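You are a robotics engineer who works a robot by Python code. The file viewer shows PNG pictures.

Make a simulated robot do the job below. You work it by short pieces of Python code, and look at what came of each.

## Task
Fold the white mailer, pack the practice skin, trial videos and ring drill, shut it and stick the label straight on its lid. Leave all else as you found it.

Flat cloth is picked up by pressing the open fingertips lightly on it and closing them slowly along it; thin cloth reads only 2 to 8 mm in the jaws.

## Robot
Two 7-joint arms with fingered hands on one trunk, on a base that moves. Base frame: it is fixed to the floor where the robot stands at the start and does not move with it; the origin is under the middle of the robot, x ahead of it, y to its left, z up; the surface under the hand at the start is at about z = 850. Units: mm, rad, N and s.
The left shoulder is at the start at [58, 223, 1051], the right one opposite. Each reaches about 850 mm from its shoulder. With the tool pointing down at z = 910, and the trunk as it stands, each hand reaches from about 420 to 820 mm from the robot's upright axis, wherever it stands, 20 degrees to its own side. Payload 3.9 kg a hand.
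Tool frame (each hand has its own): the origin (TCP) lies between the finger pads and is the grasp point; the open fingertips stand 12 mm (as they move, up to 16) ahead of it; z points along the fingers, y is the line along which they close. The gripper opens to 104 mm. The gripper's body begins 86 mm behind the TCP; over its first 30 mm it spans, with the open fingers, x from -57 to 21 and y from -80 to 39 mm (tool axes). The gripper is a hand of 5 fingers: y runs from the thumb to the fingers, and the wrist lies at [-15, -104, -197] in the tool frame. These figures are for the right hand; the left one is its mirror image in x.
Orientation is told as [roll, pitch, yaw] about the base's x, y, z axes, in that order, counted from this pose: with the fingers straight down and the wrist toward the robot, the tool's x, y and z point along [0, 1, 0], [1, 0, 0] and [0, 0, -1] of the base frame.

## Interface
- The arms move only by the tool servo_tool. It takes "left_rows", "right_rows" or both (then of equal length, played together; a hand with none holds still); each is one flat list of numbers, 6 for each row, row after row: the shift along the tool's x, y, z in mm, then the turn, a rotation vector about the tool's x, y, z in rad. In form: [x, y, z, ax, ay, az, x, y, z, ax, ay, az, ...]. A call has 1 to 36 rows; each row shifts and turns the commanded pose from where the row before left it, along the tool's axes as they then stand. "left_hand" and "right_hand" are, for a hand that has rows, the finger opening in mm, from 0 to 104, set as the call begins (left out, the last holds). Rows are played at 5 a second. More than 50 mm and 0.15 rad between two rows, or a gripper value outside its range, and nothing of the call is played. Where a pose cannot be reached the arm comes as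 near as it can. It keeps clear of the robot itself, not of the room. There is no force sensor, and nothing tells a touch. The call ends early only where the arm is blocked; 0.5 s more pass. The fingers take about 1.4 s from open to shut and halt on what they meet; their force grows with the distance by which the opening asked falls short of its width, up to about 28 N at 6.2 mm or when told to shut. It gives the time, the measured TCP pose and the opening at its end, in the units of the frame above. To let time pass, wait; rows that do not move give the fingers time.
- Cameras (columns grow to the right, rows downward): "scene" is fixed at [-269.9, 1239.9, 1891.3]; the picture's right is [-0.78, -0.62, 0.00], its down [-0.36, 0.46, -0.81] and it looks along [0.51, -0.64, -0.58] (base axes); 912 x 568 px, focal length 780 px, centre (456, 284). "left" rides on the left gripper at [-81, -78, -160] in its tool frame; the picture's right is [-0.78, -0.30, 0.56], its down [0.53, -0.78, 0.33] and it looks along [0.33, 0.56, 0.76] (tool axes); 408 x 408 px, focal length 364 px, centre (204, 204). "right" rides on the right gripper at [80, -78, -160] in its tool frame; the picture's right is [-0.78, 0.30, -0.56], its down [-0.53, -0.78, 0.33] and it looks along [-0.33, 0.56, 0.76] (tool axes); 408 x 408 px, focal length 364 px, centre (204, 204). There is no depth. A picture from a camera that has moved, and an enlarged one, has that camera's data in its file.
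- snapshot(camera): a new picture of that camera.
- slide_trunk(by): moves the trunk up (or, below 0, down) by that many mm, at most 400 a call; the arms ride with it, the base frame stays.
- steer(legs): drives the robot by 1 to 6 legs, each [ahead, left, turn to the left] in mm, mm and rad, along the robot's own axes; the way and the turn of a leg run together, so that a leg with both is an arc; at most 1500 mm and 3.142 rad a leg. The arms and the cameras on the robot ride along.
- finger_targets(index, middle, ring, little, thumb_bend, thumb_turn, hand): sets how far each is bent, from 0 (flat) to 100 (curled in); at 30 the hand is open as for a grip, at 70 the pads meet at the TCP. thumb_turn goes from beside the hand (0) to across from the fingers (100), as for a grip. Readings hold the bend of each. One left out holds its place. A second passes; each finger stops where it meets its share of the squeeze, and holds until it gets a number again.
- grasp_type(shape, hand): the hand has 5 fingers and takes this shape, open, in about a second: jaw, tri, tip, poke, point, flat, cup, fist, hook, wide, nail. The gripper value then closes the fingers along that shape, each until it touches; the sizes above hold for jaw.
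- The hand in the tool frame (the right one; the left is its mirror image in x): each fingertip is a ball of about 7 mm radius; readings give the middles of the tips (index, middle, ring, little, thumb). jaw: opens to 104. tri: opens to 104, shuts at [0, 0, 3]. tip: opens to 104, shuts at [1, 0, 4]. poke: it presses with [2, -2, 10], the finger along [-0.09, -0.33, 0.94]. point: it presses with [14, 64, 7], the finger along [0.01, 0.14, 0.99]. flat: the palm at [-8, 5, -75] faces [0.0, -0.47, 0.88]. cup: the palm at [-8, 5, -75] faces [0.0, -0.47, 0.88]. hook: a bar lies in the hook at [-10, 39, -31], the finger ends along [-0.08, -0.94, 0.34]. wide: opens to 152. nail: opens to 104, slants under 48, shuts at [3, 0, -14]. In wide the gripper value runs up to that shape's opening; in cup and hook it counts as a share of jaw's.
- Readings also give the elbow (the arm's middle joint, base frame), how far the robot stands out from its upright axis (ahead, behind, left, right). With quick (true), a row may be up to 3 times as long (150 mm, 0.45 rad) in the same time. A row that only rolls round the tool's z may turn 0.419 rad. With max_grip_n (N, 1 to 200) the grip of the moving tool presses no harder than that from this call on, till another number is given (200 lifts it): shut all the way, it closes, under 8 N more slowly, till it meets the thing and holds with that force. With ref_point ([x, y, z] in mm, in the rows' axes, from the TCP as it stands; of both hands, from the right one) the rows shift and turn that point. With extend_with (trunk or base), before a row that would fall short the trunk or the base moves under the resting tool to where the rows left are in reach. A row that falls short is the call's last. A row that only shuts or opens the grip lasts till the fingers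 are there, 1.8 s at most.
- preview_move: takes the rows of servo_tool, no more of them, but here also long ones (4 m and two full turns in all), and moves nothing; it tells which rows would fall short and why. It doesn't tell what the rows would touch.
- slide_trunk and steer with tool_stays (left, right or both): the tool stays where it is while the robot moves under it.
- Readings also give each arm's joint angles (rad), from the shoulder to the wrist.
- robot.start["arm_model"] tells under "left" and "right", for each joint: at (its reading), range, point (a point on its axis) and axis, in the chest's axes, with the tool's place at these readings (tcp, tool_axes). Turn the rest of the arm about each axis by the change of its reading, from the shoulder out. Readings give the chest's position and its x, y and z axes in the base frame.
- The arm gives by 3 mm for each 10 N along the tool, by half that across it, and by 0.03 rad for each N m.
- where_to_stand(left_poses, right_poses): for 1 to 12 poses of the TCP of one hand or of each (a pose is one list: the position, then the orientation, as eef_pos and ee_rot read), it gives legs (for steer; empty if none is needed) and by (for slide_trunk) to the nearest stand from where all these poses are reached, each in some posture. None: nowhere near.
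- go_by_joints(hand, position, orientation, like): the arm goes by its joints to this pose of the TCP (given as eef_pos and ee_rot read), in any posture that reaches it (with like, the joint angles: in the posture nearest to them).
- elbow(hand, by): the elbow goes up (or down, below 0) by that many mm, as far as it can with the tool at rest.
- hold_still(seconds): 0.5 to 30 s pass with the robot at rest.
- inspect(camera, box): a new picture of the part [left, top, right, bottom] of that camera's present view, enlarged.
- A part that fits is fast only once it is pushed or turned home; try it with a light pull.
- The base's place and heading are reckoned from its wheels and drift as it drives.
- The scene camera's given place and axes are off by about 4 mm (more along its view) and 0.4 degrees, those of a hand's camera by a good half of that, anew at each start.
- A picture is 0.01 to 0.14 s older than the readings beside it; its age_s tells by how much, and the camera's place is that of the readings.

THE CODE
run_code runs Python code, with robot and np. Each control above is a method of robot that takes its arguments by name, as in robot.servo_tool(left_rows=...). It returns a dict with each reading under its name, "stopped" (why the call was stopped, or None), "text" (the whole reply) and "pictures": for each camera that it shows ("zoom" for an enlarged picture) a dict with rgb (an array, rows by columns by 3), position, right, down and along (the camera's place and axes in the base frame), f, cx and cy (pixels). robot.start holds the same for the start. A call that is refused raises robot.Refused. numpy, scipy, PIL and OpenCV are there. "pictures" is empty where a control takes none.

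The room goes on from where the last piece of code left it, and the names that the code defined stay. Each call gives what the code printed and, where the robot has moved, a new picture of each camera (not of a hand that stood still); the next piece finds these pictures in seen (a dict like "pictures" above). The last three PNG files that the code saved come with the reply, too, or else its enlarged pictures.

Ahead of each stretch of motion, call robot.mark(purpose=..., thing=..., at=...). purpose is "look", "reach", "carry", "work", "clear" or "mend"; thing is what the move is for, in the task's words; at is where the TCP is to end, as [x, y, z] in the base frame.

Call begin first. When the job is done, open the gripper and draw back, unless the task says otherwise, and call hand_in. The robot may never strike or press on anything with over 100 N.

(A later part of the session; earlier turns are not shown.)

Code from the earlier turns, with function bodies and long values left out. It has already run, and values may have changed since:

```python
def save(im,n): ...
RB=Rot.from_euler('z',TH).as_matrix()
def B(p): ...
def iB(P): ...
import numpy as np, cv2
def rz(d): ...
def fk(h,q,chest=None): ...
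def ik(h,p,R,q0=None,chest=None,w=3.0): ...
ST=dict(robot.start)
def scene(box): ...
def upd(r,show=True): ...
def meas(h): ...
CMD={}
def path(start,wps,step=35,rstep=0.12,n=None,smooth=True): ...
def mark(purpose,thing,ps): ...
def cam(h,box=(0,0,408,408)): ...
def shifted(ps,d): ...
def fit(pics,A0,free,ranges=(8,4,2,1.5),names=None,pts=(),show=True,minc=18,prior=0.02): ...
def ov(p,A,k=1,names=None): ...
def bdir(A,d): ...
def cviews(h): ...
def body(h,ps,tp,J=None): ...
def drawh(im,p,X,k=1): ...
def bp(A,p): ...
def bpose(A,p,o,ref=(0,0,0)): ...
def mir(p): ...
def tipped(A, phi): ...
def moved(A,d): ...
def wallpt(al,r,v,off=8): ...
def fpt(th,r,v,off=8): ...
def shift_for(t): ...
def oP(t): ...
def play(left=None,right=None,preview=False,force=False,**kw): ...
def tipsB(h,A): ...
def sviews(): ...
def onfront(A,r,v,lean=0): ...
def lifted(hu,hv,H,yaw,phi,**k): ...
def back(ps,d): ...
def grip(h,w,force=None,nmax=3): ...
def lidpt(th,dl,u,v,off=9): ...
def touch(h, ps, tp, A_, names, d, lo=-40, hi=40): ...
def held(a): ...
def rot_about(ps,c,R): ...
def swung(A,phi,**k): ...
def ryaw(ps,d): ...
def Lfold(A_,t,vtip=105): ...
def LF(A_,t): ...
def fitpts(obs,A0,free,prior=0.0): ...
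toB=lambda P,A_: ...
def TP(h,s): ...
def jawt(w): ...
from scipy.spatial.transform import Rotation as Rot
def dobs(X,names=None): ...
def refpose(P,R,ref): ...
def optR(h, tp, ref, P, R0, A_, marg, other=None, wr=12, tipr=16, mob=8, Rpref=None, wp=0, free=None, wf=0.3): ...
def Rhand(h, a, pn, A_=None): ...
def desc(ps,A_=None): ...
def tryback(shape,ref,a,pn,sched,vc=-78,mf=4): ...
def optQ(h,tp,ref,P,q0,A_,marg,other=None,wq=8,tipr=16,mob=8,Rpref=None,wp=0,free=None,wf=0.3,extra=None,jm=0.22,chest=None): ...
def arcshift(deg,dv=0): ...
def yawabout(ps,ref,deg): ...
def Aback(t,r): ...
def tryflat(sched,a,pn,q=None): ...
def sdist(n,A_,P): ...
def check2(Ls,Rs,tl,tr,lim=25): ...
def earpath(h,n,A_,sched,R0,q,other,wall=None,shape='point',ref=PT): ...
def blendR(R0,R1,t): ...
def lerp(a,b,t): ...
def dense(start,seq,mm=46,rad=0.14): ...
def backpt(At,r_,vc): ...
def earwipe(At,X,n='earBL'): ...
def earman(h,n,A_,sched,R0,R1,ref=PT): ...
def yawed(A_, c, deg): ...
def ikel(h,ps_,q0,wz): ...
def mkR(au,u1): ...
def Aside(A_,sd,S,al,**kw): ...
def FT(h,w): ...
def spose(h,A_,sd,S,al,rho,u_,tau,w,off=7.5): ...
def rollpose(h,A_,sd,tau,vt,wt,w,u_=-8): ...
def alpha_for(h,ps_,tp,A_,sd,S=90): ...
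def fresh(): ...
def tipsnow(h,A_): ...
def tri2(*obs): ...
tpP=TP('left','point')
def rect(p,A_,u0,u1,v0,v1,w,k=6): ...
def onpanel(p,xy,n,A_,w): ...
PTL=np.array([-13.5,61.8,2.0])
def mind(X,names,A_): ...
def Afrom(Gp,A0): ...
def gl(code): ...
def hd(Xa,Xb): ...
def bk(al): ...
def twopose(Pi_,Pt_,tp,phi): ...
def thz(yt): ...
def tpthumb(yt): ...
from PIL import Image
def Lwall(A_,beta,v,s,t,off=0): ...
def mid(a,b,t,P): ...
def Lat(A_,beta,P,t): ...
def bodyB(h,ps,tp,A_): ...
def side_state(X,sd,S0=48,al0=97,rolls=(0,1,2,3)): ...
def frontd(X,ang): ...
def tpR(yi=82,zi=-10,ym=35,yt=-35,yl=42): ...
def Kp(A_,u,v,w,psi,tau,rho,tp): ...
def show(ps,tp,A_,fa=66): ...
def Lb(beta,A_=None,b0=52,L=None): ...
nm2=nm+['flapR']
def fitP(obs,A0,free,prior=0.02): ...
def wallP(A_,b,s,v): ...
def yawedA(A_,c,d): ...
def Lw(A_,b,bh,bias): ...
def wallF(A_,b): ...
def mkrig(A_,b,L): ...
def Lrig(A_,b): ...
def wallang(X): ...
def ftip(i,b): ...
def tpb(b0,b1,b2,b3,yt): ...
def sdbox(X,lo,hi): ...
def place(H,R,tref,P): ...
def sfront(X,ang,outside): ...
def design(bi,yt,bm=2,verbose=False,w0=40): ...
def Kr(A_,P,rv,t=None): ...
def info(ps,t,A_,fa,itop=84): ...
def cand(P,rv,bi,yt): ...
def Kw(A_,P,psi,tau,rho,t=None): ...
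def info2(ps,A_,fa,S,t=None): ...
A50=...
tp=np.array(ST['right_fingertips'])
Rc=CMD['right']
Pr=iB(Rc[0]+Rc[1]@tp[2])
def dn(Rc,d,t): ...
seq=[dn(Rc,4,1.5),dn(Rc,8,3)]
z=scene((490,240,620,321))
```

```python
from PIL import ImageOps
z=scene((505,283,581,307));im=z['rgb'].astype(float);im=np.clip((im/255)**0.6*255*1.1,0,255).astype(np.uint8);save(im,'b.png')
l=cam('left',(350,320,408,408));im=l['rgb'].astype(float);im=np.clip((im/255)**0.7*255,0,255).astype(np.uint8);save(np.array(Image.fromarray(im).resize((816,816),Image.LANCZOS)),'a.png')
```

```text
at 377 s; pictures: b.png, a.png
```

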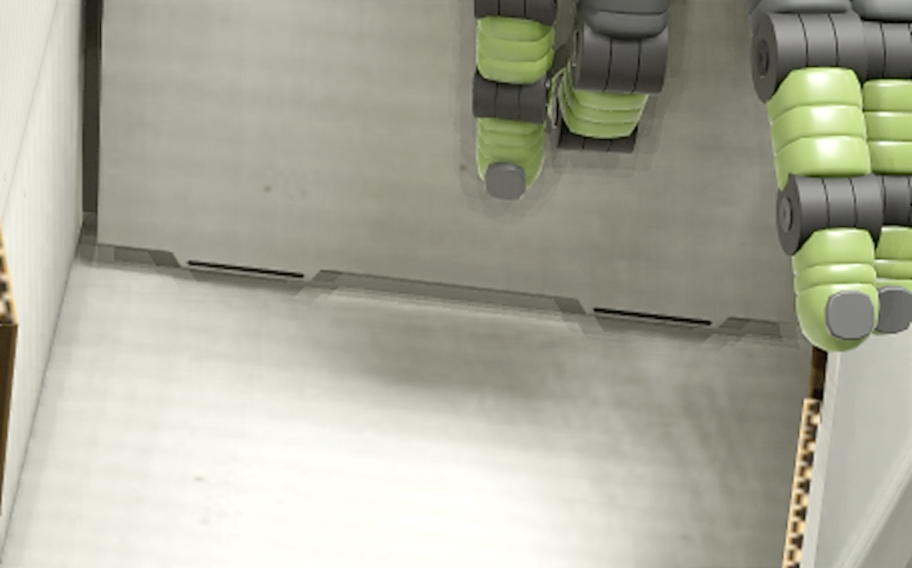

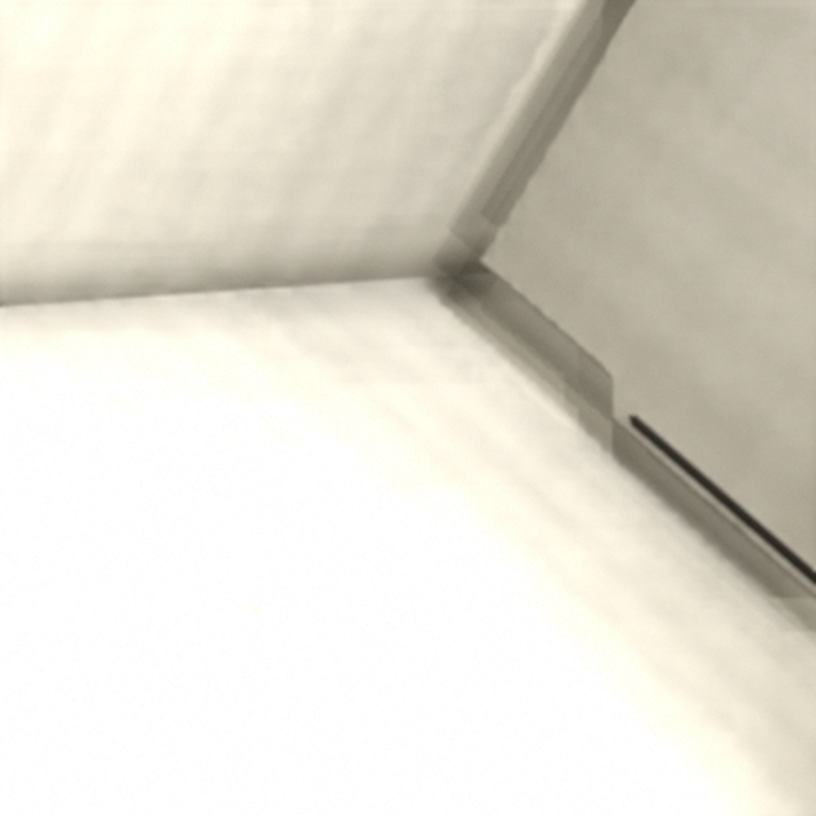

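```python
tp=np.array(ST['right_fingertips']);Rc=CMD['right'];Pt_=iB(Rc[0]+Rc[1]@tp[4])
def adjR(Rc,d,t,ro,ps):
    R=rz(ps)@Rot.from_rotvec(RB.T@Rc[1][:,1]*np.radians(ro)).as_matrix()@Rot.from_rotvec(-RB.T@Rc[1][:,0]*np.radians(t)).as_matrix()
    return shifted(rot_about(Rc,Pt_,R),(0,0,-d))
for a in[(0,0,0,0),(8,3,10,2),(8,3,-10,2)]:
    ps=adjR(Rc,*a);X=bodyB('right',ps,tp,A50)
    print(a,toB(np.array([iB(ps[0]+ps[1]@x) for x in tp]),A50).round().astype(int).tolist(),wallang(X),{k:round(v) for k,v in mind(body('right',ps,tp),['lid','flapR'],dict(A50,back=89,lid=5)).items()},'palm',int(sdbox(X[X[:,4]>=5],(-68,-117,0),(68,-108,77)).min()))
save(np.zeros((8,8,3),np.uint8),'n.png')
```

```text
(0, 0, 0, 0) [[-82, -40, 57], [-75, -10, 74], [-23, -102, 49], [-14, -74, 53], [-42, -125, 31]] 90.0 {'lid': 63, 'flapR': 44} palm 26
(8, 3, 10, 2) [[-82, -43, 55], [-75, -12, 71], [-22, -101, 37], [-14, -72, 40], [-42, -125, 23]] 94.0 {'lid': 47, 'flapR': 16} palm 19
(8, 3, -10, 2) [[-86, -44, 52], [-83, -16, 74], [-27, -104, 45], [-18, -77, 55], [-42, -125, 23]] 85.0 {'lid': 78, 'flapR': 65} palm 16
at 377 s; pictures: n.png
```

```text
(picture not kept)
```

```python
a=np.array((7,5.5,8,4));ps=adjR(Rc,*a);X=bodyB('right',ps,tp,A50)
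print(toB(np.array([iB(ps[0]+ps[1]@x) for x in tp]),A50).round().astype(int).tolist(),wallang(X),{k:round(v) for k,v in mind(body('right',ps,tp),['lid','flapR'],dict(A50,back=89,lid=5)).items()})
play(right=[adjR(Rc,*(a*f)) for f in(1/3,2/3,1)]);print(ST['right_bend'],ST['right_fingertips'],tipsB('right',A50))
upd(robot.finger_targets(ring=92,thumb_bend=70,hand='right'));print(ST['right_bend'],ST['right_fingertips'],tipsB('right',A50))
z=scene((490,240,620,321));save(z['rgb'],'b.png')
def gam(im,g=0.6,k=1.1): return np.clip((im.astype(float)/255)**g*255*k,0,255).astype(np.uint8)
save(gam(scene((505,283,581,307))['rgb']),'a.png')
```

```text
[[-85, -46, 59], [-78, -15, 77], [-23, -101, 39], [-16, -72, 44], [-42, -125, 24]] 90.5 {'lid': 49, 'flapR': 19}
NOTE ["right joints allow a turn about the tool's z of: [4.014, -1.745]"]
t 377.7
left [-59.1  58.7  66.7] fingers 1.8  err [-0.7  1.2  0.5] [ 0.7 -0.2 -0.4] q [-0.05  0.6  -0.37  1.97  0.02 -0.02  1.47] elb [-502.  336.   61.]
right [-122.9 -154.8   35.2] fingers 82.6  err [3.3 0.3 2.6] [ 0.1 -0.2  0.4] q [ 0.99  0.52 -1.01  1.36  1.95 -1.67 -1.46] elb [-252. -436.  177.]
[19.0, 2.0, 75.0, 59.0, 48.0, 100.0] [[6.7, 74.9, -5.5], [-10.5, 103.8, -16.9], [-26.7, -3.2, -9.8], [-45.5, 20.4, -9.0], [1.2, -22.2, 3.1]] [[-82, -46, 62], [-76, -16, 80], [-20, -101, 42], [-12, -72, 47], [-40, -127, 26]]
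t 378.6
left [-59.   58.9  66.7] fingers 1.8  err [-0.6  1.4  0.5] [ 0.7 -0.2 -0.4] q [-0.05  0.6  -0.37  1.97  0.01 -0.02  1.47] elb [-502.  336.   61.]
right [-123.4 -154.3   34.2] fingers 84.3  err [2.8 0.9 1.6] [0.2 0.1 0.6] q [ 0.98  0.52 -1.01  1.36  1.95 -1.67 -1.46] elb [-254. -434.  178.]
[19.0, 2.0, 78.0, 59.0, 47.0, 100.0] [[6.7, 74.9, -5.5], [-10.5, 103.8, -16.9], [-25.2, -8.2, -14.0], [-45.5, 20.4, -9.0], [0.6, -25.1, 3.8]] [[-82, -46, 61], [-76, -16, 79], [-19, -106, 44], [-13, -71, 46], [-38, -128, 23]]
at 379 s; pictures: scene, right, b.png, a.png
```

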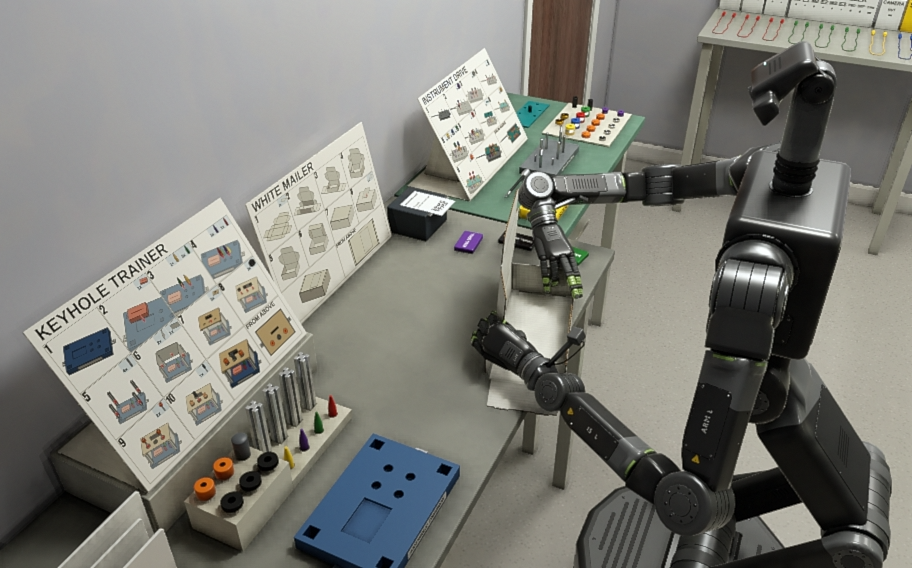

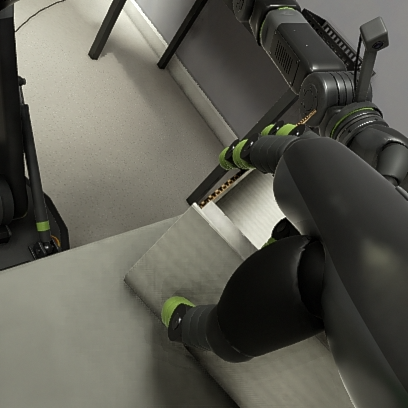

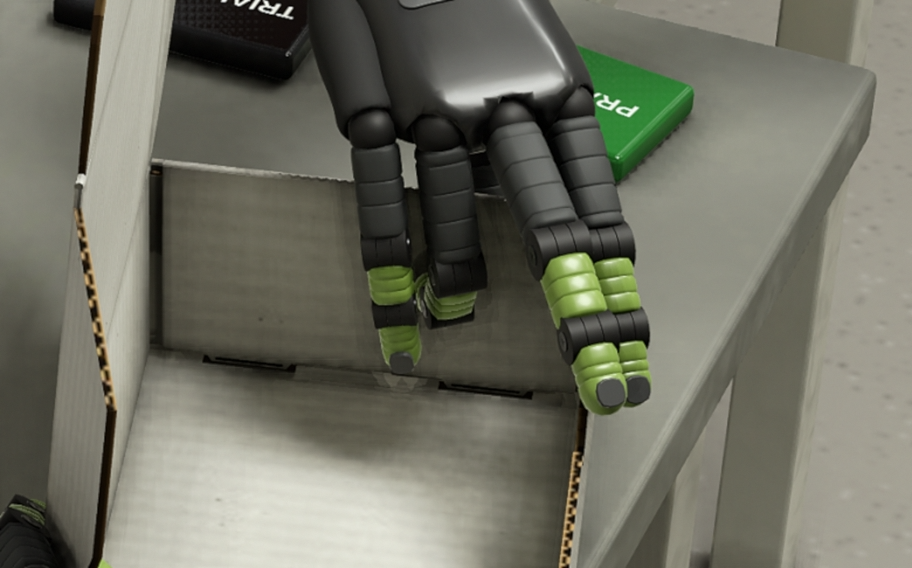

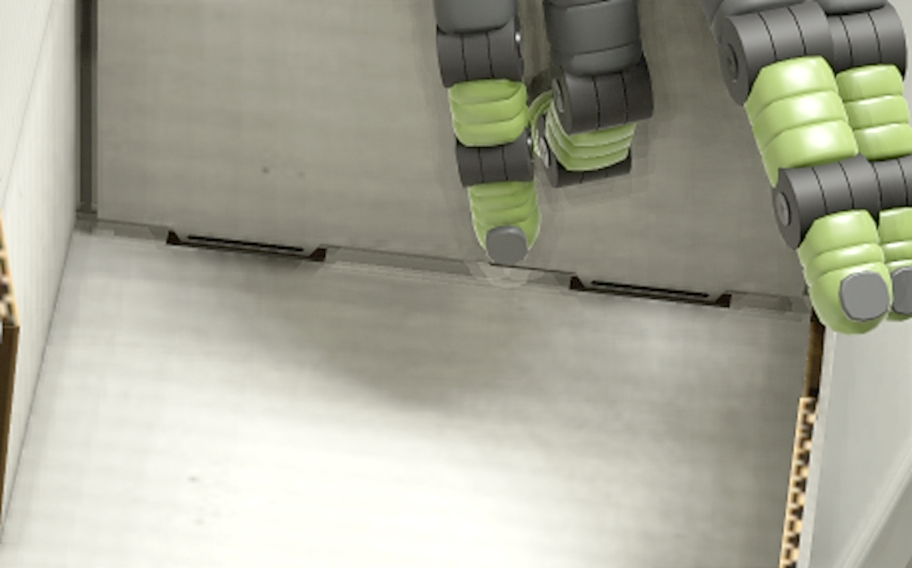

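```python
pics=sviews();z=scene((490,240,620,321))
A51=fit(pics+[z],dict(A50,sideR=90,front=90,ridgeR=70,innerR=110),['du','dv','yaw','front'],ranges=(5,3,2,1.5),names=['bottom','front','sideL','innerL','earFL','innerR'])
A51=dict(A51,back=89,lid=3,flapL=12,earBL=0);print(tipsB('right',A51),tipsB('left',A51))
tr=np.array(ST['right_fingertips']);qR=np.array(ST['right_joint angles']);Mr=meas('right');XR=body('right',Mr,tr,fk('right',qR)[2])
print(PTL,tpP[0])
marg={'lid':12,'flapR':12,'flapL':12,'tuck':12,'back':8,'front':10,'earFL':10}
for u_ in(25,38,50):
  for o in((-60,20,10),(-75,30,0)):
    P=bp(A51,(u_,-111,84));ps0=bpose(A51,(u_,-111,84),o,tpP[0]);q0,e,J=ik('left',ps0[0],ps0[1],q0=np.array([0.8,0.7,-0.8,1.3,1.5,-1.2,0.]))
    ps,q,_=optQ('left',tpP,tpP[0],P,q0,A51,marg,other=XR,wq=4)
    X=body('left',ps,tpP,fk('left',q)[2]);D=np.linalg.norm(X[:,None,:3]-XR[None,:,:3],axis=2)-X[:,None,3]-XR[None,:,3]
    Rb=rz(A51['yaw']).T@RB.T@ps[1]
    print(u_,o,round(e,1),'finger dir',(Rb@[0,.14,.99]).round(2),'apart',int(D.min()),{k:int(v) for k,v in mind(X,list(marg),A51).items()},q.round(1))
save(ov(z,A51,1),'b.png')
```

```text
{'du': -101.8, 'dv': -40.1, 'yaw': 14.5, 'front': 91.1} n 155 inl 123 med 0.31
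[[-84, -44, 61], [-77, -14, 79], [-21, -105, 44], [-15, -70, 46], [-41, -127, 23]] [[78, 79, 77], [79, 87, 60], [85, 97, 48], [111, 116, 52], [66, 85, 68]]
[-13.5  61.8   2. ] [-13.5  61.8  -0.5]
25 (-60, 20, 10) 0.0 finger dir [-0.44 -0.63 -0.65] apart 1 {'lid': 8, 'flapR': 24, 'flapL': 7, 'tuck': 9, 'back': 27, 'front': 61, 'earFL': 53} [ 0.6  0.3 -0.6  1.9  1.  -1.3  0.8]
25 (-75, 30, 0) 0.0 finger dir [ 0.19 -0.81 -0.56] apart 3 {'lid': 3, 'flapR': 39, 'flapL': 35, 'tuck': 100, 'back': 10, 'front': 10, 'earFL': 5} [ 0.6  0.6 -1.1  1.8  1.8 -0.1 -0.9]
38 (-60, 20, 10) 0.0 finger dir [ 0.3  -0.7  -0.64] apart 8 {'lid': 6, 'flapR': 26, 'flapL': 53, 'tuck': 90, 'back': 10, 'front': 7, 'earFL': 7} [ 0.6  0.6 -1.   1.9  0.3 -0.3  0.5]
38 (-75, 30, 0) 0.0 finger dir [ 0.3  -0.7  -0.65] apart 8 {'lid': 6, 'flapR': 26, 'flapL': 53, 'tuck': 89, 'back': 10, 'front': 7, 'earFL': 8} [ 0.5  0.6 -1.   1.9  0.4 -0.3  0.4]
50 (-60, 20, 10) 0.0 finger dir [ 0.42 -0.61 -0.67] apart 12 {'lid': 9, 'flapR': 14, 'flapL': 66, 'tuck': 83, 'back': 10, 'front': 8, 'earFL': 9} [ 0.4  0.5 -0.8  2.   0.2 -0.5  0.3]
50 (-75, 30, 0) 0.0 finger dir [ 0.42 -0.61 -0.67] apart 12 {'lid': 9, 'flapR': 14, 'flapL': 66, 'tuck': 82, 'back': 10, 'front': 9, 'earFL': 8} [ 0.3  0.4 -0.7  2.   0.4 -0.6  0.1]
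at 379 s; pictures: b.png
```

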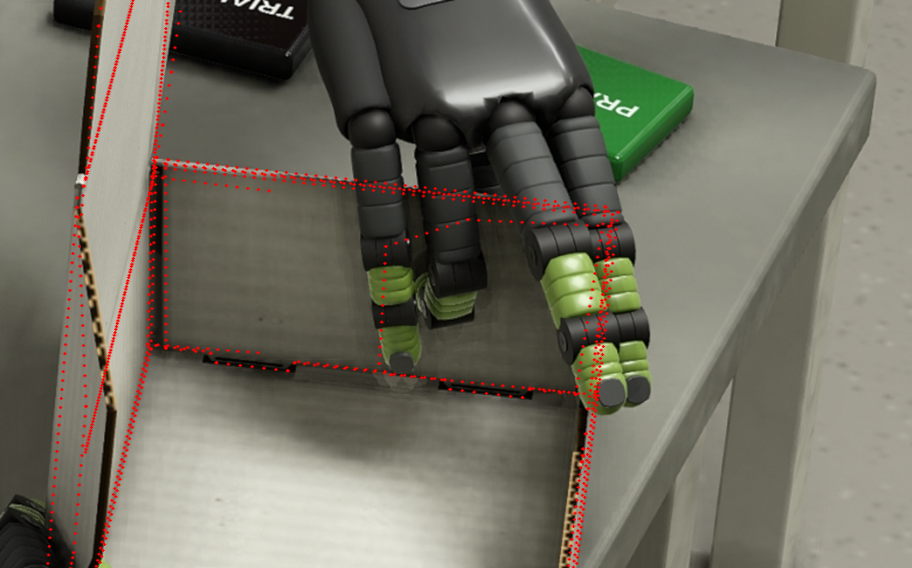

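```python
def pressopt(u_,XR_,o=(-60,20,10),wp=0,mg=None,q0=None):
    mg=mg or marg
    P=bp(A51,(u_,-111,84));ps0=bpose(A51,(u_,-111,84),o,tpP[0])
    if q0 is None: q0,e,J=ik('left',ps0[0],ps0[1],q0=np.array([0.5,0.6,-0.8,1.8,0.6,-0.8,0.3]))
    ps,q,_=optQ('left',tpP,tpP[0],P,q0,A51,mg,other=XR_,wq=4,Rpref=ps0[1],wp=wp)
    X=body('left',ps,tpP,fk('left',q)[2]);D=np.linalg.norm(X[:,None,:3]-XR_[None,:,:3],axis=2)-X[:,None,3]-XR_[None,:,3]
    Rb=rz(A51['yaw']).T@RB.T@ps[1];i,j=np.unravel_index(D.argmin(),D.shape)
    print(u_,o,'dir',(Rb@[0,.14,.99]).round(2),'apart',int(D.min()),toB(X[i],A51).round(),{k:int(v) for k,v in mind(X,list(mg),A51).items()},'wrist',toB(iB(ps[0]+ps[1]@[15,-104,-197]),A51).round(),q.round(1))
    return ps,q
for u_ in(48,56):
    for o in((-60,20,10),(-55,5,10),(-50,0,20)): pressopt(u_,XR,o,wp=15)
Rc=CMD['right'];Pt_=iB(Rc[0]+Rc[1]@tr[4])
R2=adjR(Rc,3,1,-9,-2);XR2=body('right',R2,tr);print(toB(np.array([iB(R2[0]+R2[1]@x) for x in tr]),A51).round().astype(int).tolist())
for u_ in(40,50):
    for o in((-60,20,10),(-55,5,10)): pressopt(u_,XR2,o,wp=15)
save(np.zeros((8,8,3),np.uint8),'n.png')
```

```text
48 (-60, 20, 10) dir [ 0.4  -0.62 -0.67] apart 12 [ 34. -82. 113.] {'lid': 9, 'flapR': 16, 'flapL': 64, 'tuck': 83, 'back': 10, 'front': 8, 'earFL': 9} wrist [-61. 119. 129.] [ 0.4  0.5 -0.9  1.9  0.3 -0.5  0.4]
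48 (-55, 5, 10) dir [ 0.4  -0.62 -0.67] apart 12 [ 34. -82. 113.] {'lid': 9, 'flapR': 16, 'flapL': 64, 'tuck': 83, 'back': 10, 'front': 8, 'earFL': 11} wrist [-61. 119. 130.] [ 0.5  0.5 -1.   1.9  0.1 -0.5  0.6]
48 (-50, 0, 20) dir [ 0.41 -0.62 -0.67] apart 11 [ 34. -82. 113.] {'lid': 9, 'flapR': 16, 'flapL': 65, 'tuck': 83, 'back': 10, 'front': 8, 'earFL': 11} wrist [-61. 119. 130.] [ 0.7  0.6 -1.2  1.9 -0.1 -0.5  1. ]
56 (-60, 20, 10) dir [ 0.48 -0.57 -0.67] apart 14 [  4. -37.  71.] {'lid': 8, 'flapR': 8, 'flapL': 73, 'tuck': 81, 'back': 11, 'front': 9, 'earFL': 12} wrist [-73. 108. 132.] [ 0.4  0.4 -0.8  2.   0.1 -0.6  0.4]
56 (-55, 5, 10) dir [ 0.47 -0.56 -0.68] apart 14 [ 13. -54.  71.] {'lid': 8, 'flapR': 8, 'flapL': 73, 'tuck': 79, 'back': 11, 'front': 13, 'earFL': 16} wrist [-73. 107. 136.] [ 0.5  0.5 -1.   2.  -0.  -0.6  0.7]
56 (-50, 0, 20) dir [ 0.47 -0.55 -0.69] apart 14 [ 13. -54.  72.] {'lid': 8, 'flapR': 8, 'flapL': 73, 'tuck': 79, 'back': 12, 'front': 14, 'earFL': 17} wrist [-73. 107. 137.] [ 0.8  0.6 -1.3  2.  -0.2 -0.7  1.1]
[[-84, -43, 57], [-78, -15, 78], [-25, -108, 43], [-16, -75, 48], [-44, -127, 19]]
40 (-60, 20, 10) dir [ 0.39 -0.38 -0.84] apart 17 [ 10. -59.  87.] {'lid': 11, 'flapR': 24, 'flapL': 71, 'tuck': 49, 'back': 26, 'front': 56, 'earFL': 66} wrist [-58.  96. 204.] [ 0.7  0.5 -1.   2.   0.4 -1.   0.2]
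40 (-55, 5, 10) dir [ 0.35 -0.2  -0.92] apart 16 [ 14. -78. 101.] {'lid': 10, 'flapR': 24, 'flapL': 73, 'tuck': 34, 'back': 26, 'front': 62, 'earFL': 112} wrist [-57.  65. 247.] [ 1.   0.5 -1.3  2.   0.5 -1.1  0.5]
50 (-60, 20, 10) dir [ 0.41 -0.31 -0.86] apart 17 [ 14. -63.  89.] {'lid': 11, 'flapR': 14, 'flapL': 82, 'tuck': 47, 'back': 17, 'front': 57, 'earFL': 61} wrist [-70.  79. 212.] [ 0.7  0.4 -1.   2.   0.3 -1.1  0.4]
50 (-55, 5, 10) dir [ 0.37 -0.09 -0.92] apart 17 [ 12. -67. 101.] {'lid': 11, 'flapR': 14, 'flapL': 76, 'tuck': 31, 'back': 17, 'front': 64, 'earFL': 108} wrist [-71.  40. 256.] [ 1.1  0.4 -1.3  2.   0.5 -1.3  0.6]
at 379 s; pictures: n.png
```

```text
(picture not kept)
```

```python
Pp,qP=pressopt(44,XR2,(-60,20,10),wp=15)
Lc=CMD['left'];tl=np.array(ST['left_fingertips']);tj=TP('left',jawt(60))
W0=shifted(Lc,bdir(A51,(6,6,3)))
W1=shifted(Lc,bdir(A51,(10,60,14)))
W2=(B(bp(A51,(50,196,104))),blendR(Lc[1],Pp[1],0.15))
sA=path(Lc,[W0,W1,W2],step=26)
nmL=['back','lid','earBL','flapL','sideL','innerL','earFL','front']
Ak=dict(A51,lid=3,flapL=10)
for ps in sA:
    X=body('left',ps,tj);print(toB(iB(ps[0]),A51).round(),[int(x) for x in mind(X,nmL,Ak).values()])
print('point');X=body('left',W2,tpP);print([int(x) for x in mind(X,nmL,Ak).values()])
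Pre=shifted(Pp,bdir(A51,(-4,10,16)))
def tipat(P,R): return refpose(bp(A51,P),R,tpP[0])
print(toB(iB(W2[0]+W2[1]@tpP[0]),A51).round(),np.degrees(Rot.from_matrix(W2[1]@Pp[1].T).magnitude()))
W3=tipat((50,195,150),blendR(Lc[1],Pp[1],0.4));W4=tipat((25,90,140),blendR(Lc[1],Pp[1],0.75));W5=tipat((32,-40,112),Pp[1])
sB=path(W2,[W3,W4,W5,Pre],step=36,rstep=0.13)
q=np.array(ST['left_joint angles'])
for ps in sA: q,e,J=ik('left',ps[0],ps[1],q0=q)
for ps in sB:
    q,e,J=ik('left',ps[0],ps[1],q0=q);X=body('left',ps,tpP,J);D=np.linalg.norm(X[:,None,:3]-XR2[None,:,:3],axis=2)-X[:,None,3]-XR2[None,:,3]
    print(toB(iB(ps[0]+ps[1]@tpP[0]),A51).round(),[int(x) for x in mind(X,nmL+['tuck'],Ak).values()],int(D.min()),q.round(1))
print(play(left=sA+sB+[Pp],preview=True))
save(np.zeros((8,8,3),np.uint8),'n.png')
```

```text
44 (-60, 20, 10) dir [ 0.4  -0.33 -0.85] apart 17 [ 11. -60.  89.] {'lid': 11, 'flapR': 20, 'flapL': 77, 'tuck': 46, 'back': 23, 'front': 57, 'earFL': 66} wrist [-63.  87. 212.] [ 0.7  0.5 -1.   2.   0.4 -1.1  0.3]
[ 77. 105.  73.] [18, 24, 7, 6, 41, 21, 45, 77]
[ 78. 131.  77.] [20, 27, 18, 23, 46, 35, 65, 89]
[ 74. 154.  84.] [37, 44, 21, 29, 52, 46, 74, 97]
[ 65. 176.  93.] [62, 60, 32, 27, 60, 61, 76, 104]
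[ 50. 196. 104.] [83, 74, 52, 22, 71, 70, 74, 112]
point
[99, 76, 63, 33, 101, 84, 109, 142]
[ 95. 186. 148.] 68.89031145196952
[ 74. 195. 149.] [104, 82, 80, 25, 113, 92, 106, 145, 105] 248 [-0.5  1.1  0.   2.1  0.3  0.2  1.3]
[ 57. 198. 150.] [108, 85, 86, 24, 121, 100, 105, 143, 107] 247 [-0.6  1.2  0.1  2.2  0.2  0.2  1.3]
[ 49. 193. 150.] [106, 82, 85, 22, 124, 106, 105, 140, 105] 240 [-0.7  1.3  0.2  2.2  0.1  0.1  1.4]
[ 44. 176. 148.] [94, 67, 80, 10, 121, 110, 98, 127, 93] 222 [-0.6  1.3  0.2  2.2  0.   0.1  1.4]
[ 36. 147. 146.] [80, 45, 77, 16, 117, 115, 86, 107, 74] 195 [-0.3  1.4 -0.1  2.3  0.1 -0.1  1.3]
[ 29. 113. 143.] [74, 33, 76, 30, 118, 119, 73, 86, 62] 165 [ 0.2  1.4 -0.6  2.4  0.4 -0.3  0.9]
[ 24.  81. 139.] [74, 38, 77, 26, 120, 125, 67, 73, 58] 138 [ 0.4  1.3 -0.7  2.4  0.5 -0.5  0.7]
[ 24.  46. 133.] [69, 38, 74, 23, 119, 136, 65, 63, 55] 117 [ 0.5  1.1 -0.8  2.4  0.5 -0.7  0.6]
[ 28.   7. 124.] [60, 27, 73, 26, 120, 153, 70, 63, 35] 88 [ 0.7  0.9 -0.9  2.3  0.5 -0.8  0.5]
[ 32. -32. 114.] [50, 23, 89, 40, 130, 160, 88, 63, 32] 58 [ 0.8  0.8 -1.   2.3  0.5 -1.   0.4]
[ 36. -67. 107.] [42, 19, 105, 62, 145, 142, 93, 62, 32] 41 [ 0.8  0.7 -1.1  2.2  0.4 -1.   0.4]
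[  40. -101.  100.] [34, 15, 126, 74, 146, 124, 93, 61, 35] 23 [ 0.8  0.5 -1.1  2.1  0.4 -1.   0.4]
PREVIEW: every row is in reach

True
at 379 s; pictures: scene, n.png
```

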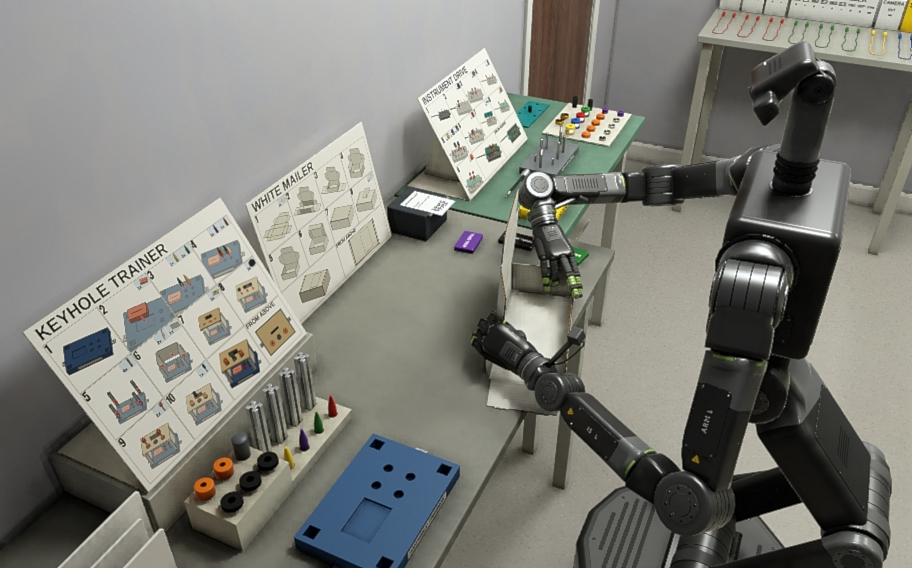

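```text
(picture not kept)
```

```python
mark('work','white mailer right inner wall',R2)
play(right=[lerp(CMD['right'],R2,0.5),R2]);print(ST['right_bend'],ST['right_fingertips'],tipsB('right',A51))
save(gam(scene((505,283,581,307))['rgb']),'a.png')
save(scene((490,240,620,321))['rgb'],'b.png')
```

```text
NOTE ["right joints allow a turn about the tool's z of: [3.84, -1.92]"]
t 379.4
left [-59.   58.7  66.6] fingers 1.8  err [-0.5  1.3  0.4] [ 0.7 -0.2 -0.4] q [-0.05  0.6  -0.37  1.96  0.02 -0.02  1.48] elb [-503.  337.   66.]
right [-124.1 -153.4   31.7] fingers 83.9  err [1.8 1.8 1.6] [ 0.1 -0.1  0.6] q [ 0.9   0.6  -0.94  1.49  1.94 -1.53 -1.52] elb [-277. -456.  168.]
[19.0, 2.0, 77.0, 59.0, 48.0, 100.0] [[6.7, 74.9, -5.5], [-10.5, 103.8, -16.9], [-25.1, -6.9, -13.0], [-45.5, 20.4, -9.0], [2.2, -23.6, 3.5]] [[-83, -42, 59], [-77, -14, 80], [-24, -105, 44], [-15, -73, 50], [-44, -125, 21]]
at 379 s; pictures: scene, right, a.png, b.png
```

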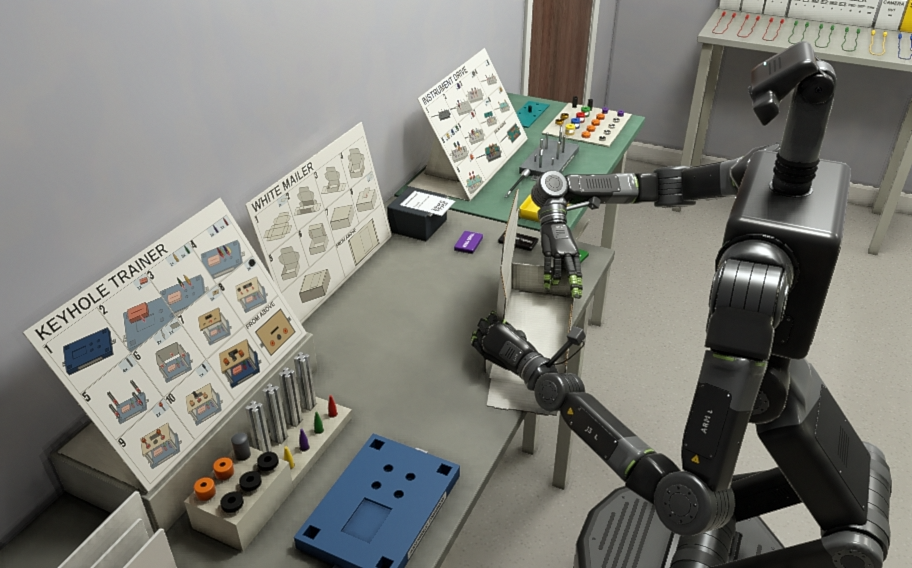

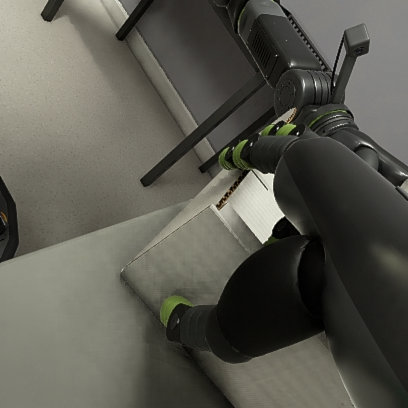

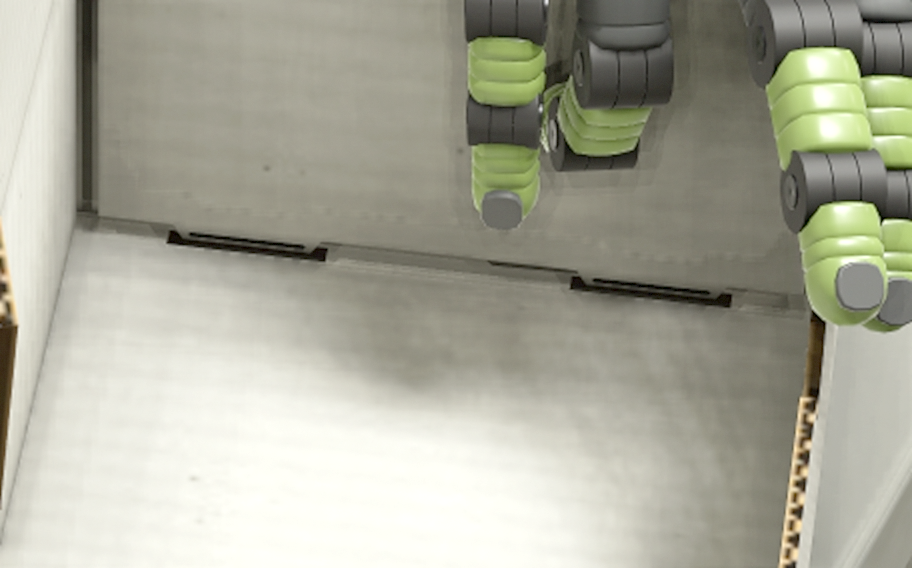

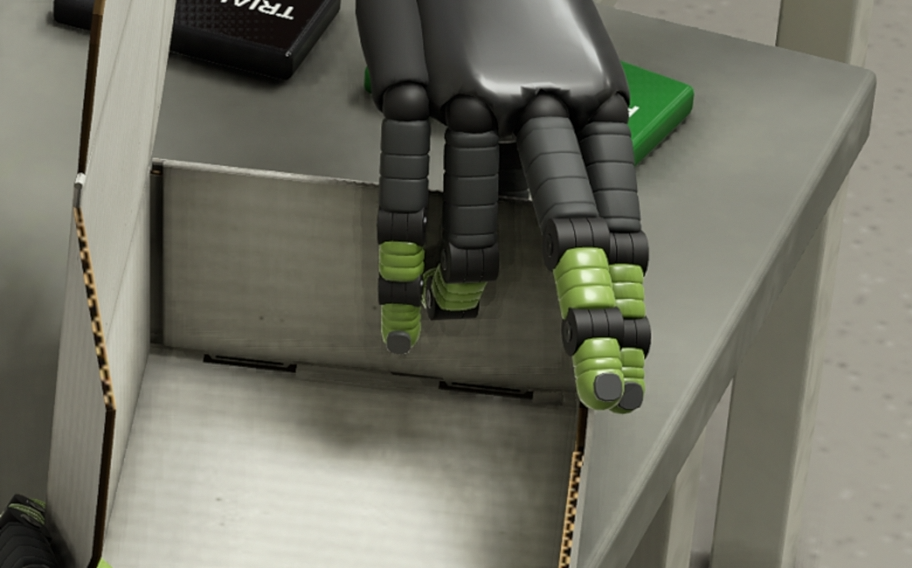

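```python
mark('clear','white mailer back wall',W2)
play(left=[CMD['left'],CMD['left'],lerp(Lc,W0,0.5)]+sA,left_hand=60)
upd(robot.grasp_type(shape='point',hand='left'),False)
print(ST['left_fingertips'],ST['right_fingertips'])
pics=sviews();z=scene((420,170,680,400))
A52=fit(pics,dict(A51),['du','dv','yaw','front','back','lid','flapL'],ranges=(6,4,3,2,1.5),names=nm2)
save(ov(z,A52,1),'a.png');save(scene((490,240,620,321))['rgb'],'b.png')
```

```text
NOTE ["left joints allow a turn about the tool's z of: [6.283, -2.618]"]
t 383.4
left [-100.2  165.9  104.3] jaw 60.2  err [2.3 3.7 0.3] [ 0.3 -0.2 -0.3] q [-0.31  1.03 -0.09  2.09  0.13  0.13  1.55] elb [-539.  439.  171.]
right [-122.3 -153.2   30. ] fingers 78.9  err [ 3.6  2.  -0.1] [0.1 0.1 0.3] q [ 0.89  0.6  -0.94  1.49  1.93 -1.53 -1.51] elb [-278. -458.  167.]
[[-14.1, 65.9, -1.8], [9.2, -8.4, -51.9], [24.1, -11.2, -56.9], [37.2, -9.7, -60.5], [-17.1, 34.5, -26.8]] [[5.0, 71.8, -4.0], [-10.5, 103.8, -16.9], [-25.1, -9.1, -16.1], [-45.5, 20.4, -9.0], [1.5, -20.9, 3.3]]
{'du': -100.2, 'dv': -38.2, 'yaw': 14.0, 'front': 91.3, 'back': 94.4, 'lid': -8.2, 'flapL': 21.1} n 82 inl 61 med 0.29
at 385 s; pictures: scene, right, left, a.png, b.png
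```

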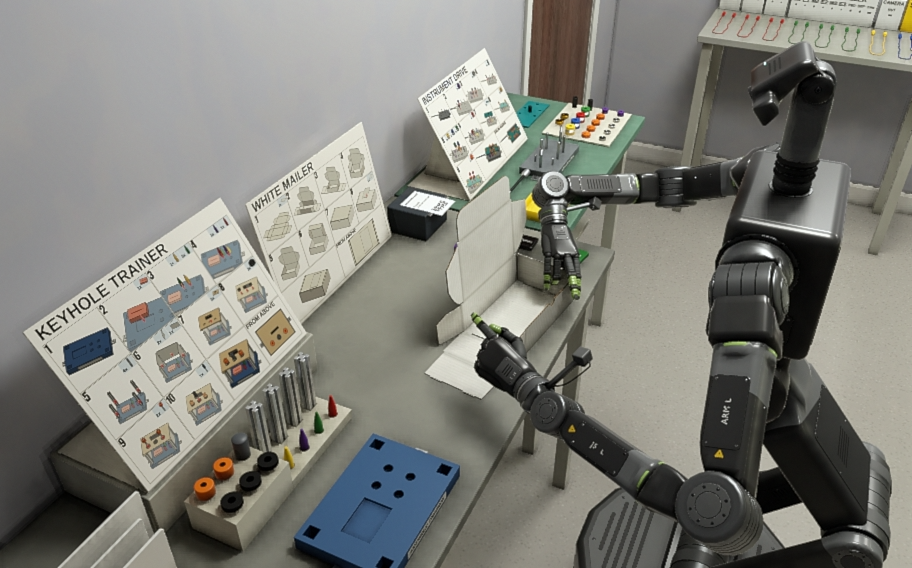

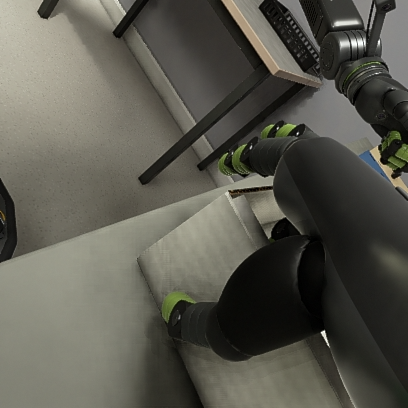

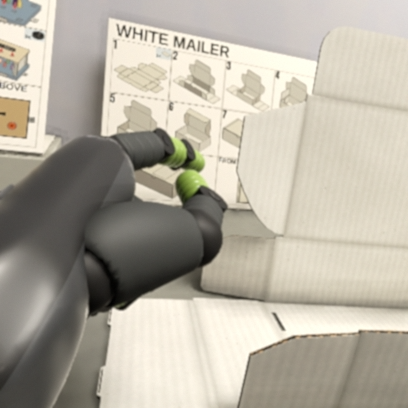

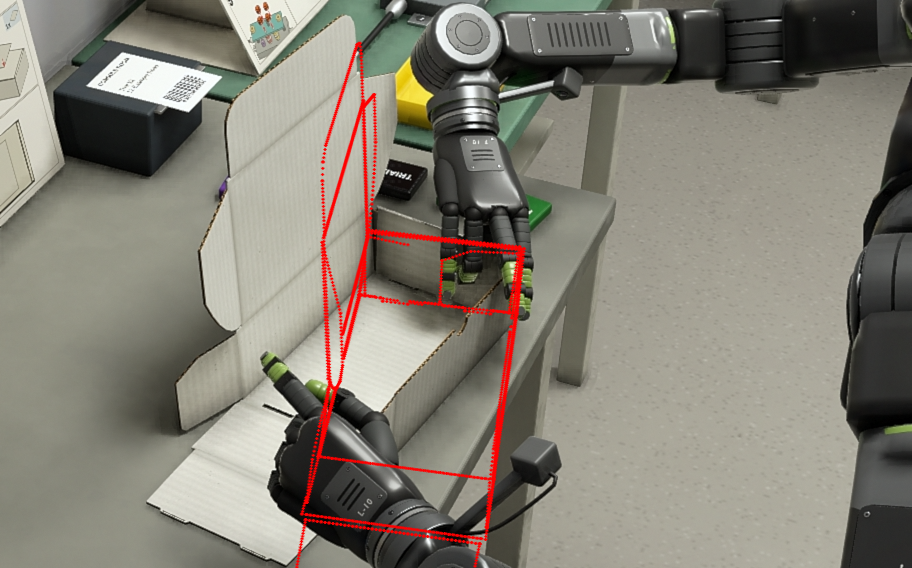

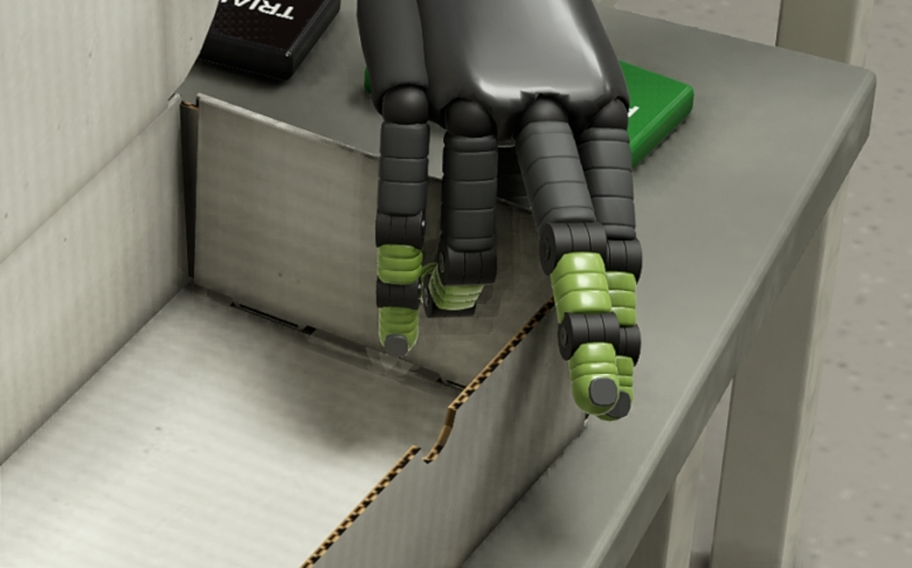

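```python
pl=robot.snapshot(camera='left')['pictures']['left'];pr=robot.snapshot(camera='right')['pictures']['right'];zb=scene((490,240,620,321))
obs=[(zb,'bottom',(71.5,-113),(188,283)),(zb,'bottom',(-71.5,-115),(586,424)),(zb,'back',(142,-113),(177,95)),(z,'innerL',(65.5,262.5),(147,501)),(z,'innerL',(-65.5,262.5),(287,565)),(z,'lid',(282,105),(229,181)),(z,'back',(142,113),(236,333))]
A52=fitP(obs,dict(A51,yaw=-12,du=-50,dv=-30),['du','dv','yaw','back','lid'])
A52=fit(pics+[zb,pl],dict(A52,front=88),['du','dv','yaw','front','back','lid','flapL','earBL','roll','pitch','dw'],ranges=(8,5,3,2,1.5),names=nm2+['innerR'])
save(ov(z,A52,1),'a.png');save(ov(zb,A52,1),'b.png');save(gam(scene((505,268,581,305))['rgb']),'c.png');print(tipsB('right',A52),ST['right_bend'])
```

```text
[1.3, -1.6, -0.1, -2.3, 0.0, 2.5, -0.4, 1.4, -0.7, 0.8, -0.5, 1.8, -1.4, -0.5]
{'du': -58.2, 'dv': -49.5, 'yaw': -7.7, 'back': 82.8, 'lid': 2.6}
{'du': -56.8, 'dv': -52.5, 'yaw': -7.9, 'front': 87.7, 'back': 84.0, 'lid': 0.7, 'flapL': 10.7, 'earBL': -14.7, 'roll': -0.1, 'pitch': 0.1, 'dw': -0.7} n 651 inl 572 med 0.26
[[-102, -64, 55], [-110, -35, 78], [-24, -102, 45], [-30, -67, 48], [-39, -123, 20]] [21.0, 2.0, 78.0, 59.0, 49.0, 100.0]
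at 385 s; pictures: a.png, b.png, c.png
```

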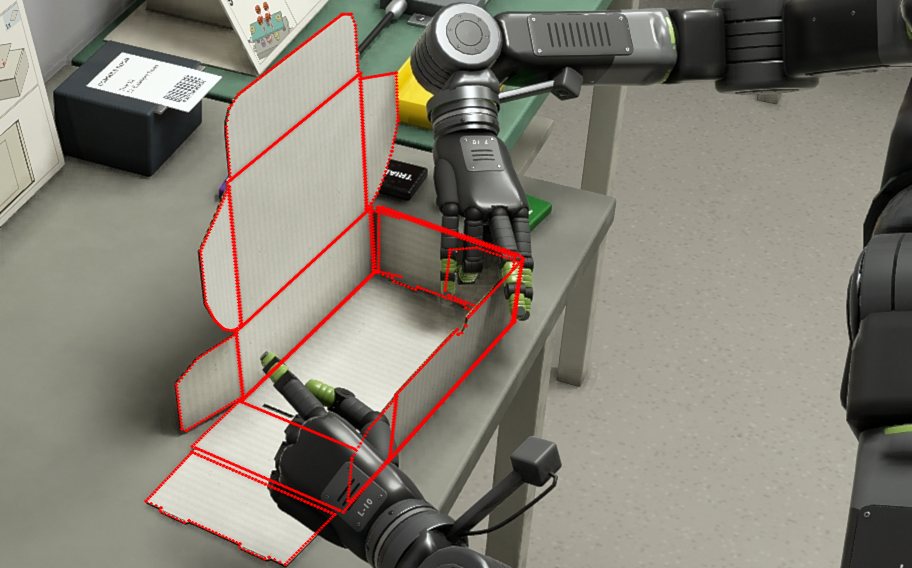

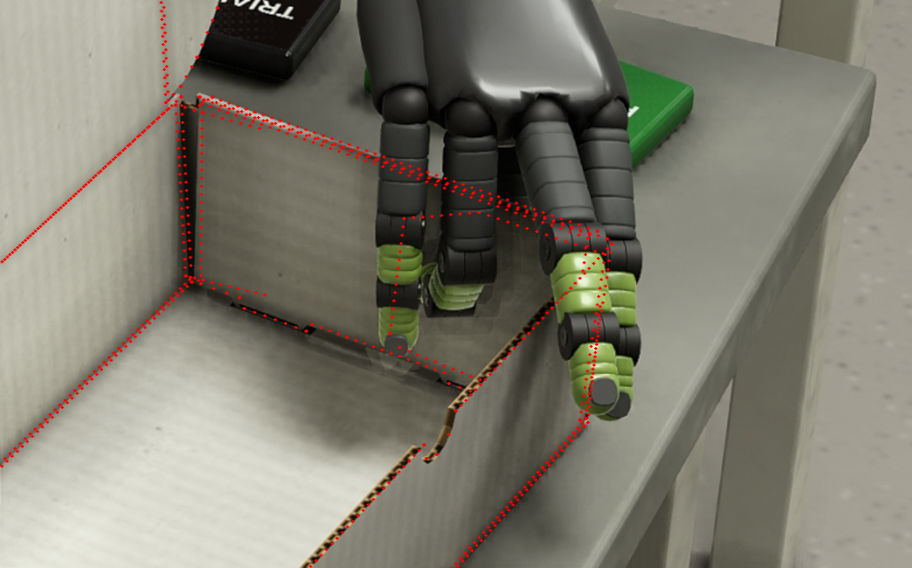

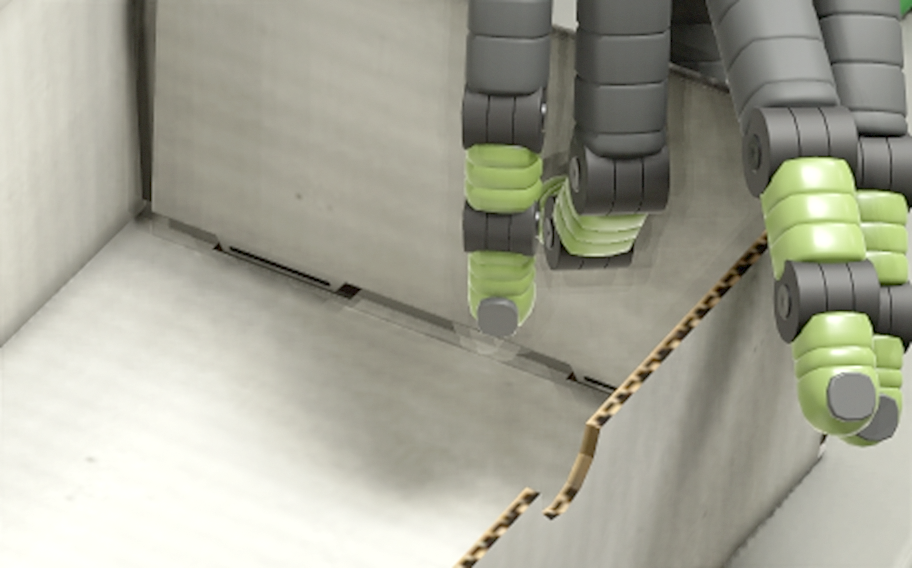

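```python
A52=dict(A52,dw=1,roll=0,pitch=0,du=-57.6,dv=-50.5)
print(tipsB('right',A52))
Lc=CMD['left']
PreG=Lwall(A52,86,200,84,22,off=12);G3=Lwall(A52,85,100,56,22,off=1)
s1=path(Lc,[(B(bp(A52,(20,215,104))),blendR(Lc[1],PreG[1],0.45)),PreG],step=34,rstep=0.13)
q=np.array(ST['left_joint angles'])
for ps in s1:
    q,e,J=ik('left',ps[0],ps[1],q0=q);X=body('left',ps,tpP,J);print(toB(iB(ps[0]),A52).round(),[int(x) for x in mind(X,nmL,A52).values()],int(dobs(X).min()),q.round(1))
s2=path(PreG,[Lwall(A52,86,150,68,22,off=10),G3],step=26)
for ps,w in zip([PreG]+s2,[104,90,80,70,60,60,60]):
    q,e,J=ik('left',ps[0],ps[1],q0=q);X=body('left',ps,TP('left',jawt(w)),J);print(toB(iB(ps[0]),A52).round(),[int(x) for x in mind(X,nmL,A52).values()],int(dobs(X).min()),q.round(1),iB(J[3]).round())
print(play(left=s1+s2,preview=True))
save(np.zeros((8,8,3),np.uint8),'n.png')
```

```text
[[-101, -66, 55], [-109, -37, 78], [-23, -104, 45], [-29, -68, 48], [-38, -125, 20]]
[-36. 211. 104.] [134, 126, 117, 72, 107, 84, 74, 118] 86 [ 0.   1.2 -0.4  2.   0.3  0.1  1.6]
[ -3. 215. 104.] [121, 112, 95, 52, 108, 83, 89, 131] 80 [ 0.6  1.2 -0.9  1.8  0.3  0.2  1.8]
[ 26. 215. 104.] [112, 105, 81, 46, 107, 81, 107, 145] 82 [ 1.   1.2 -1.5  1.7  0.3  0.3  2. ]
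[ 50. 212. 100.] [108, 103, 71, 54, 101, 75, 125, 160] 77 [ 1.3  1.1 -1.8  1.5  0.3  0.4  2.2]
[ 72. 207.  94.] [105, 105, 63, 52, 91, 66, 141, 173] 68 [ 1.4  1.  -1.9  1.3  0.2  0.5  2.4]
[ 89. 200.  85.] [103, 104, 49, 54, 80, 59, 154, 184] 56 [ 1.5  0.8 -2.   1.1  0.2  0.7  2.6]
[ 89. 200.  85.] [90, 97, 51, 58, 78, 70, 100, 126] 40 [ 1.5  0.8 -2.   1.1  0.2  0.7  2.6] [-274.  391.  299.]
[ 88. 180.  78.] [69, 76, 37, 45, 69, 57, 97, 118] 33 [ 1.5  0.8 -2.   1.2  0.2  0.6  2.5] [-271.  388.  297.]
[ 87. 160.  72.] [50, 56, 32, 35, 59, 50, 95, 110] 27 [ 1.4  0.8 -2.   1.2  0.3  0.6  2.5] [-267.  384.  294.]
[ 85. 140.  66.] [34, 39, 24, 29, 51, 44, 95, 102] 21 [ 1.4  0.8 -2.   1.3  0.3  0.5  2.5] [-264.  380.  292.]
[ 82. 120.  62.] [25, 28, 10, 27, 41, 38, 92, 97] 16 [ 1.4  0.8 -2.   1.3  0.3  0.5  2.4] [-260.  376.  291.]
[ 77. 100.  57.] [28, 30, -5, 15, 32, 32, 78, 90] 12 [ 1.4  0.8 -2.   1.4  0.4  0.4  2.4] [-257.  372.  289.]
PREVIEW: every row is in reach

True
at 385 s; pictures: scene, n.png
```

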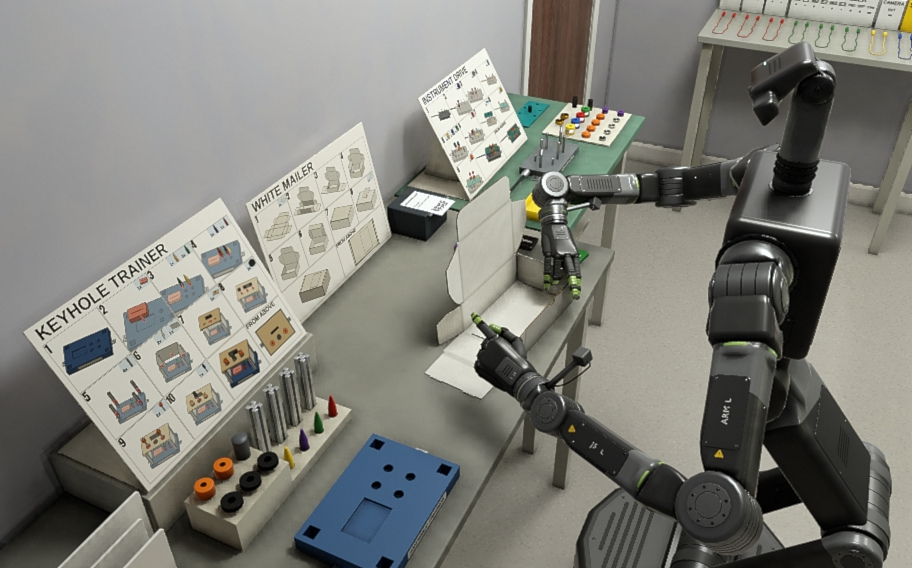

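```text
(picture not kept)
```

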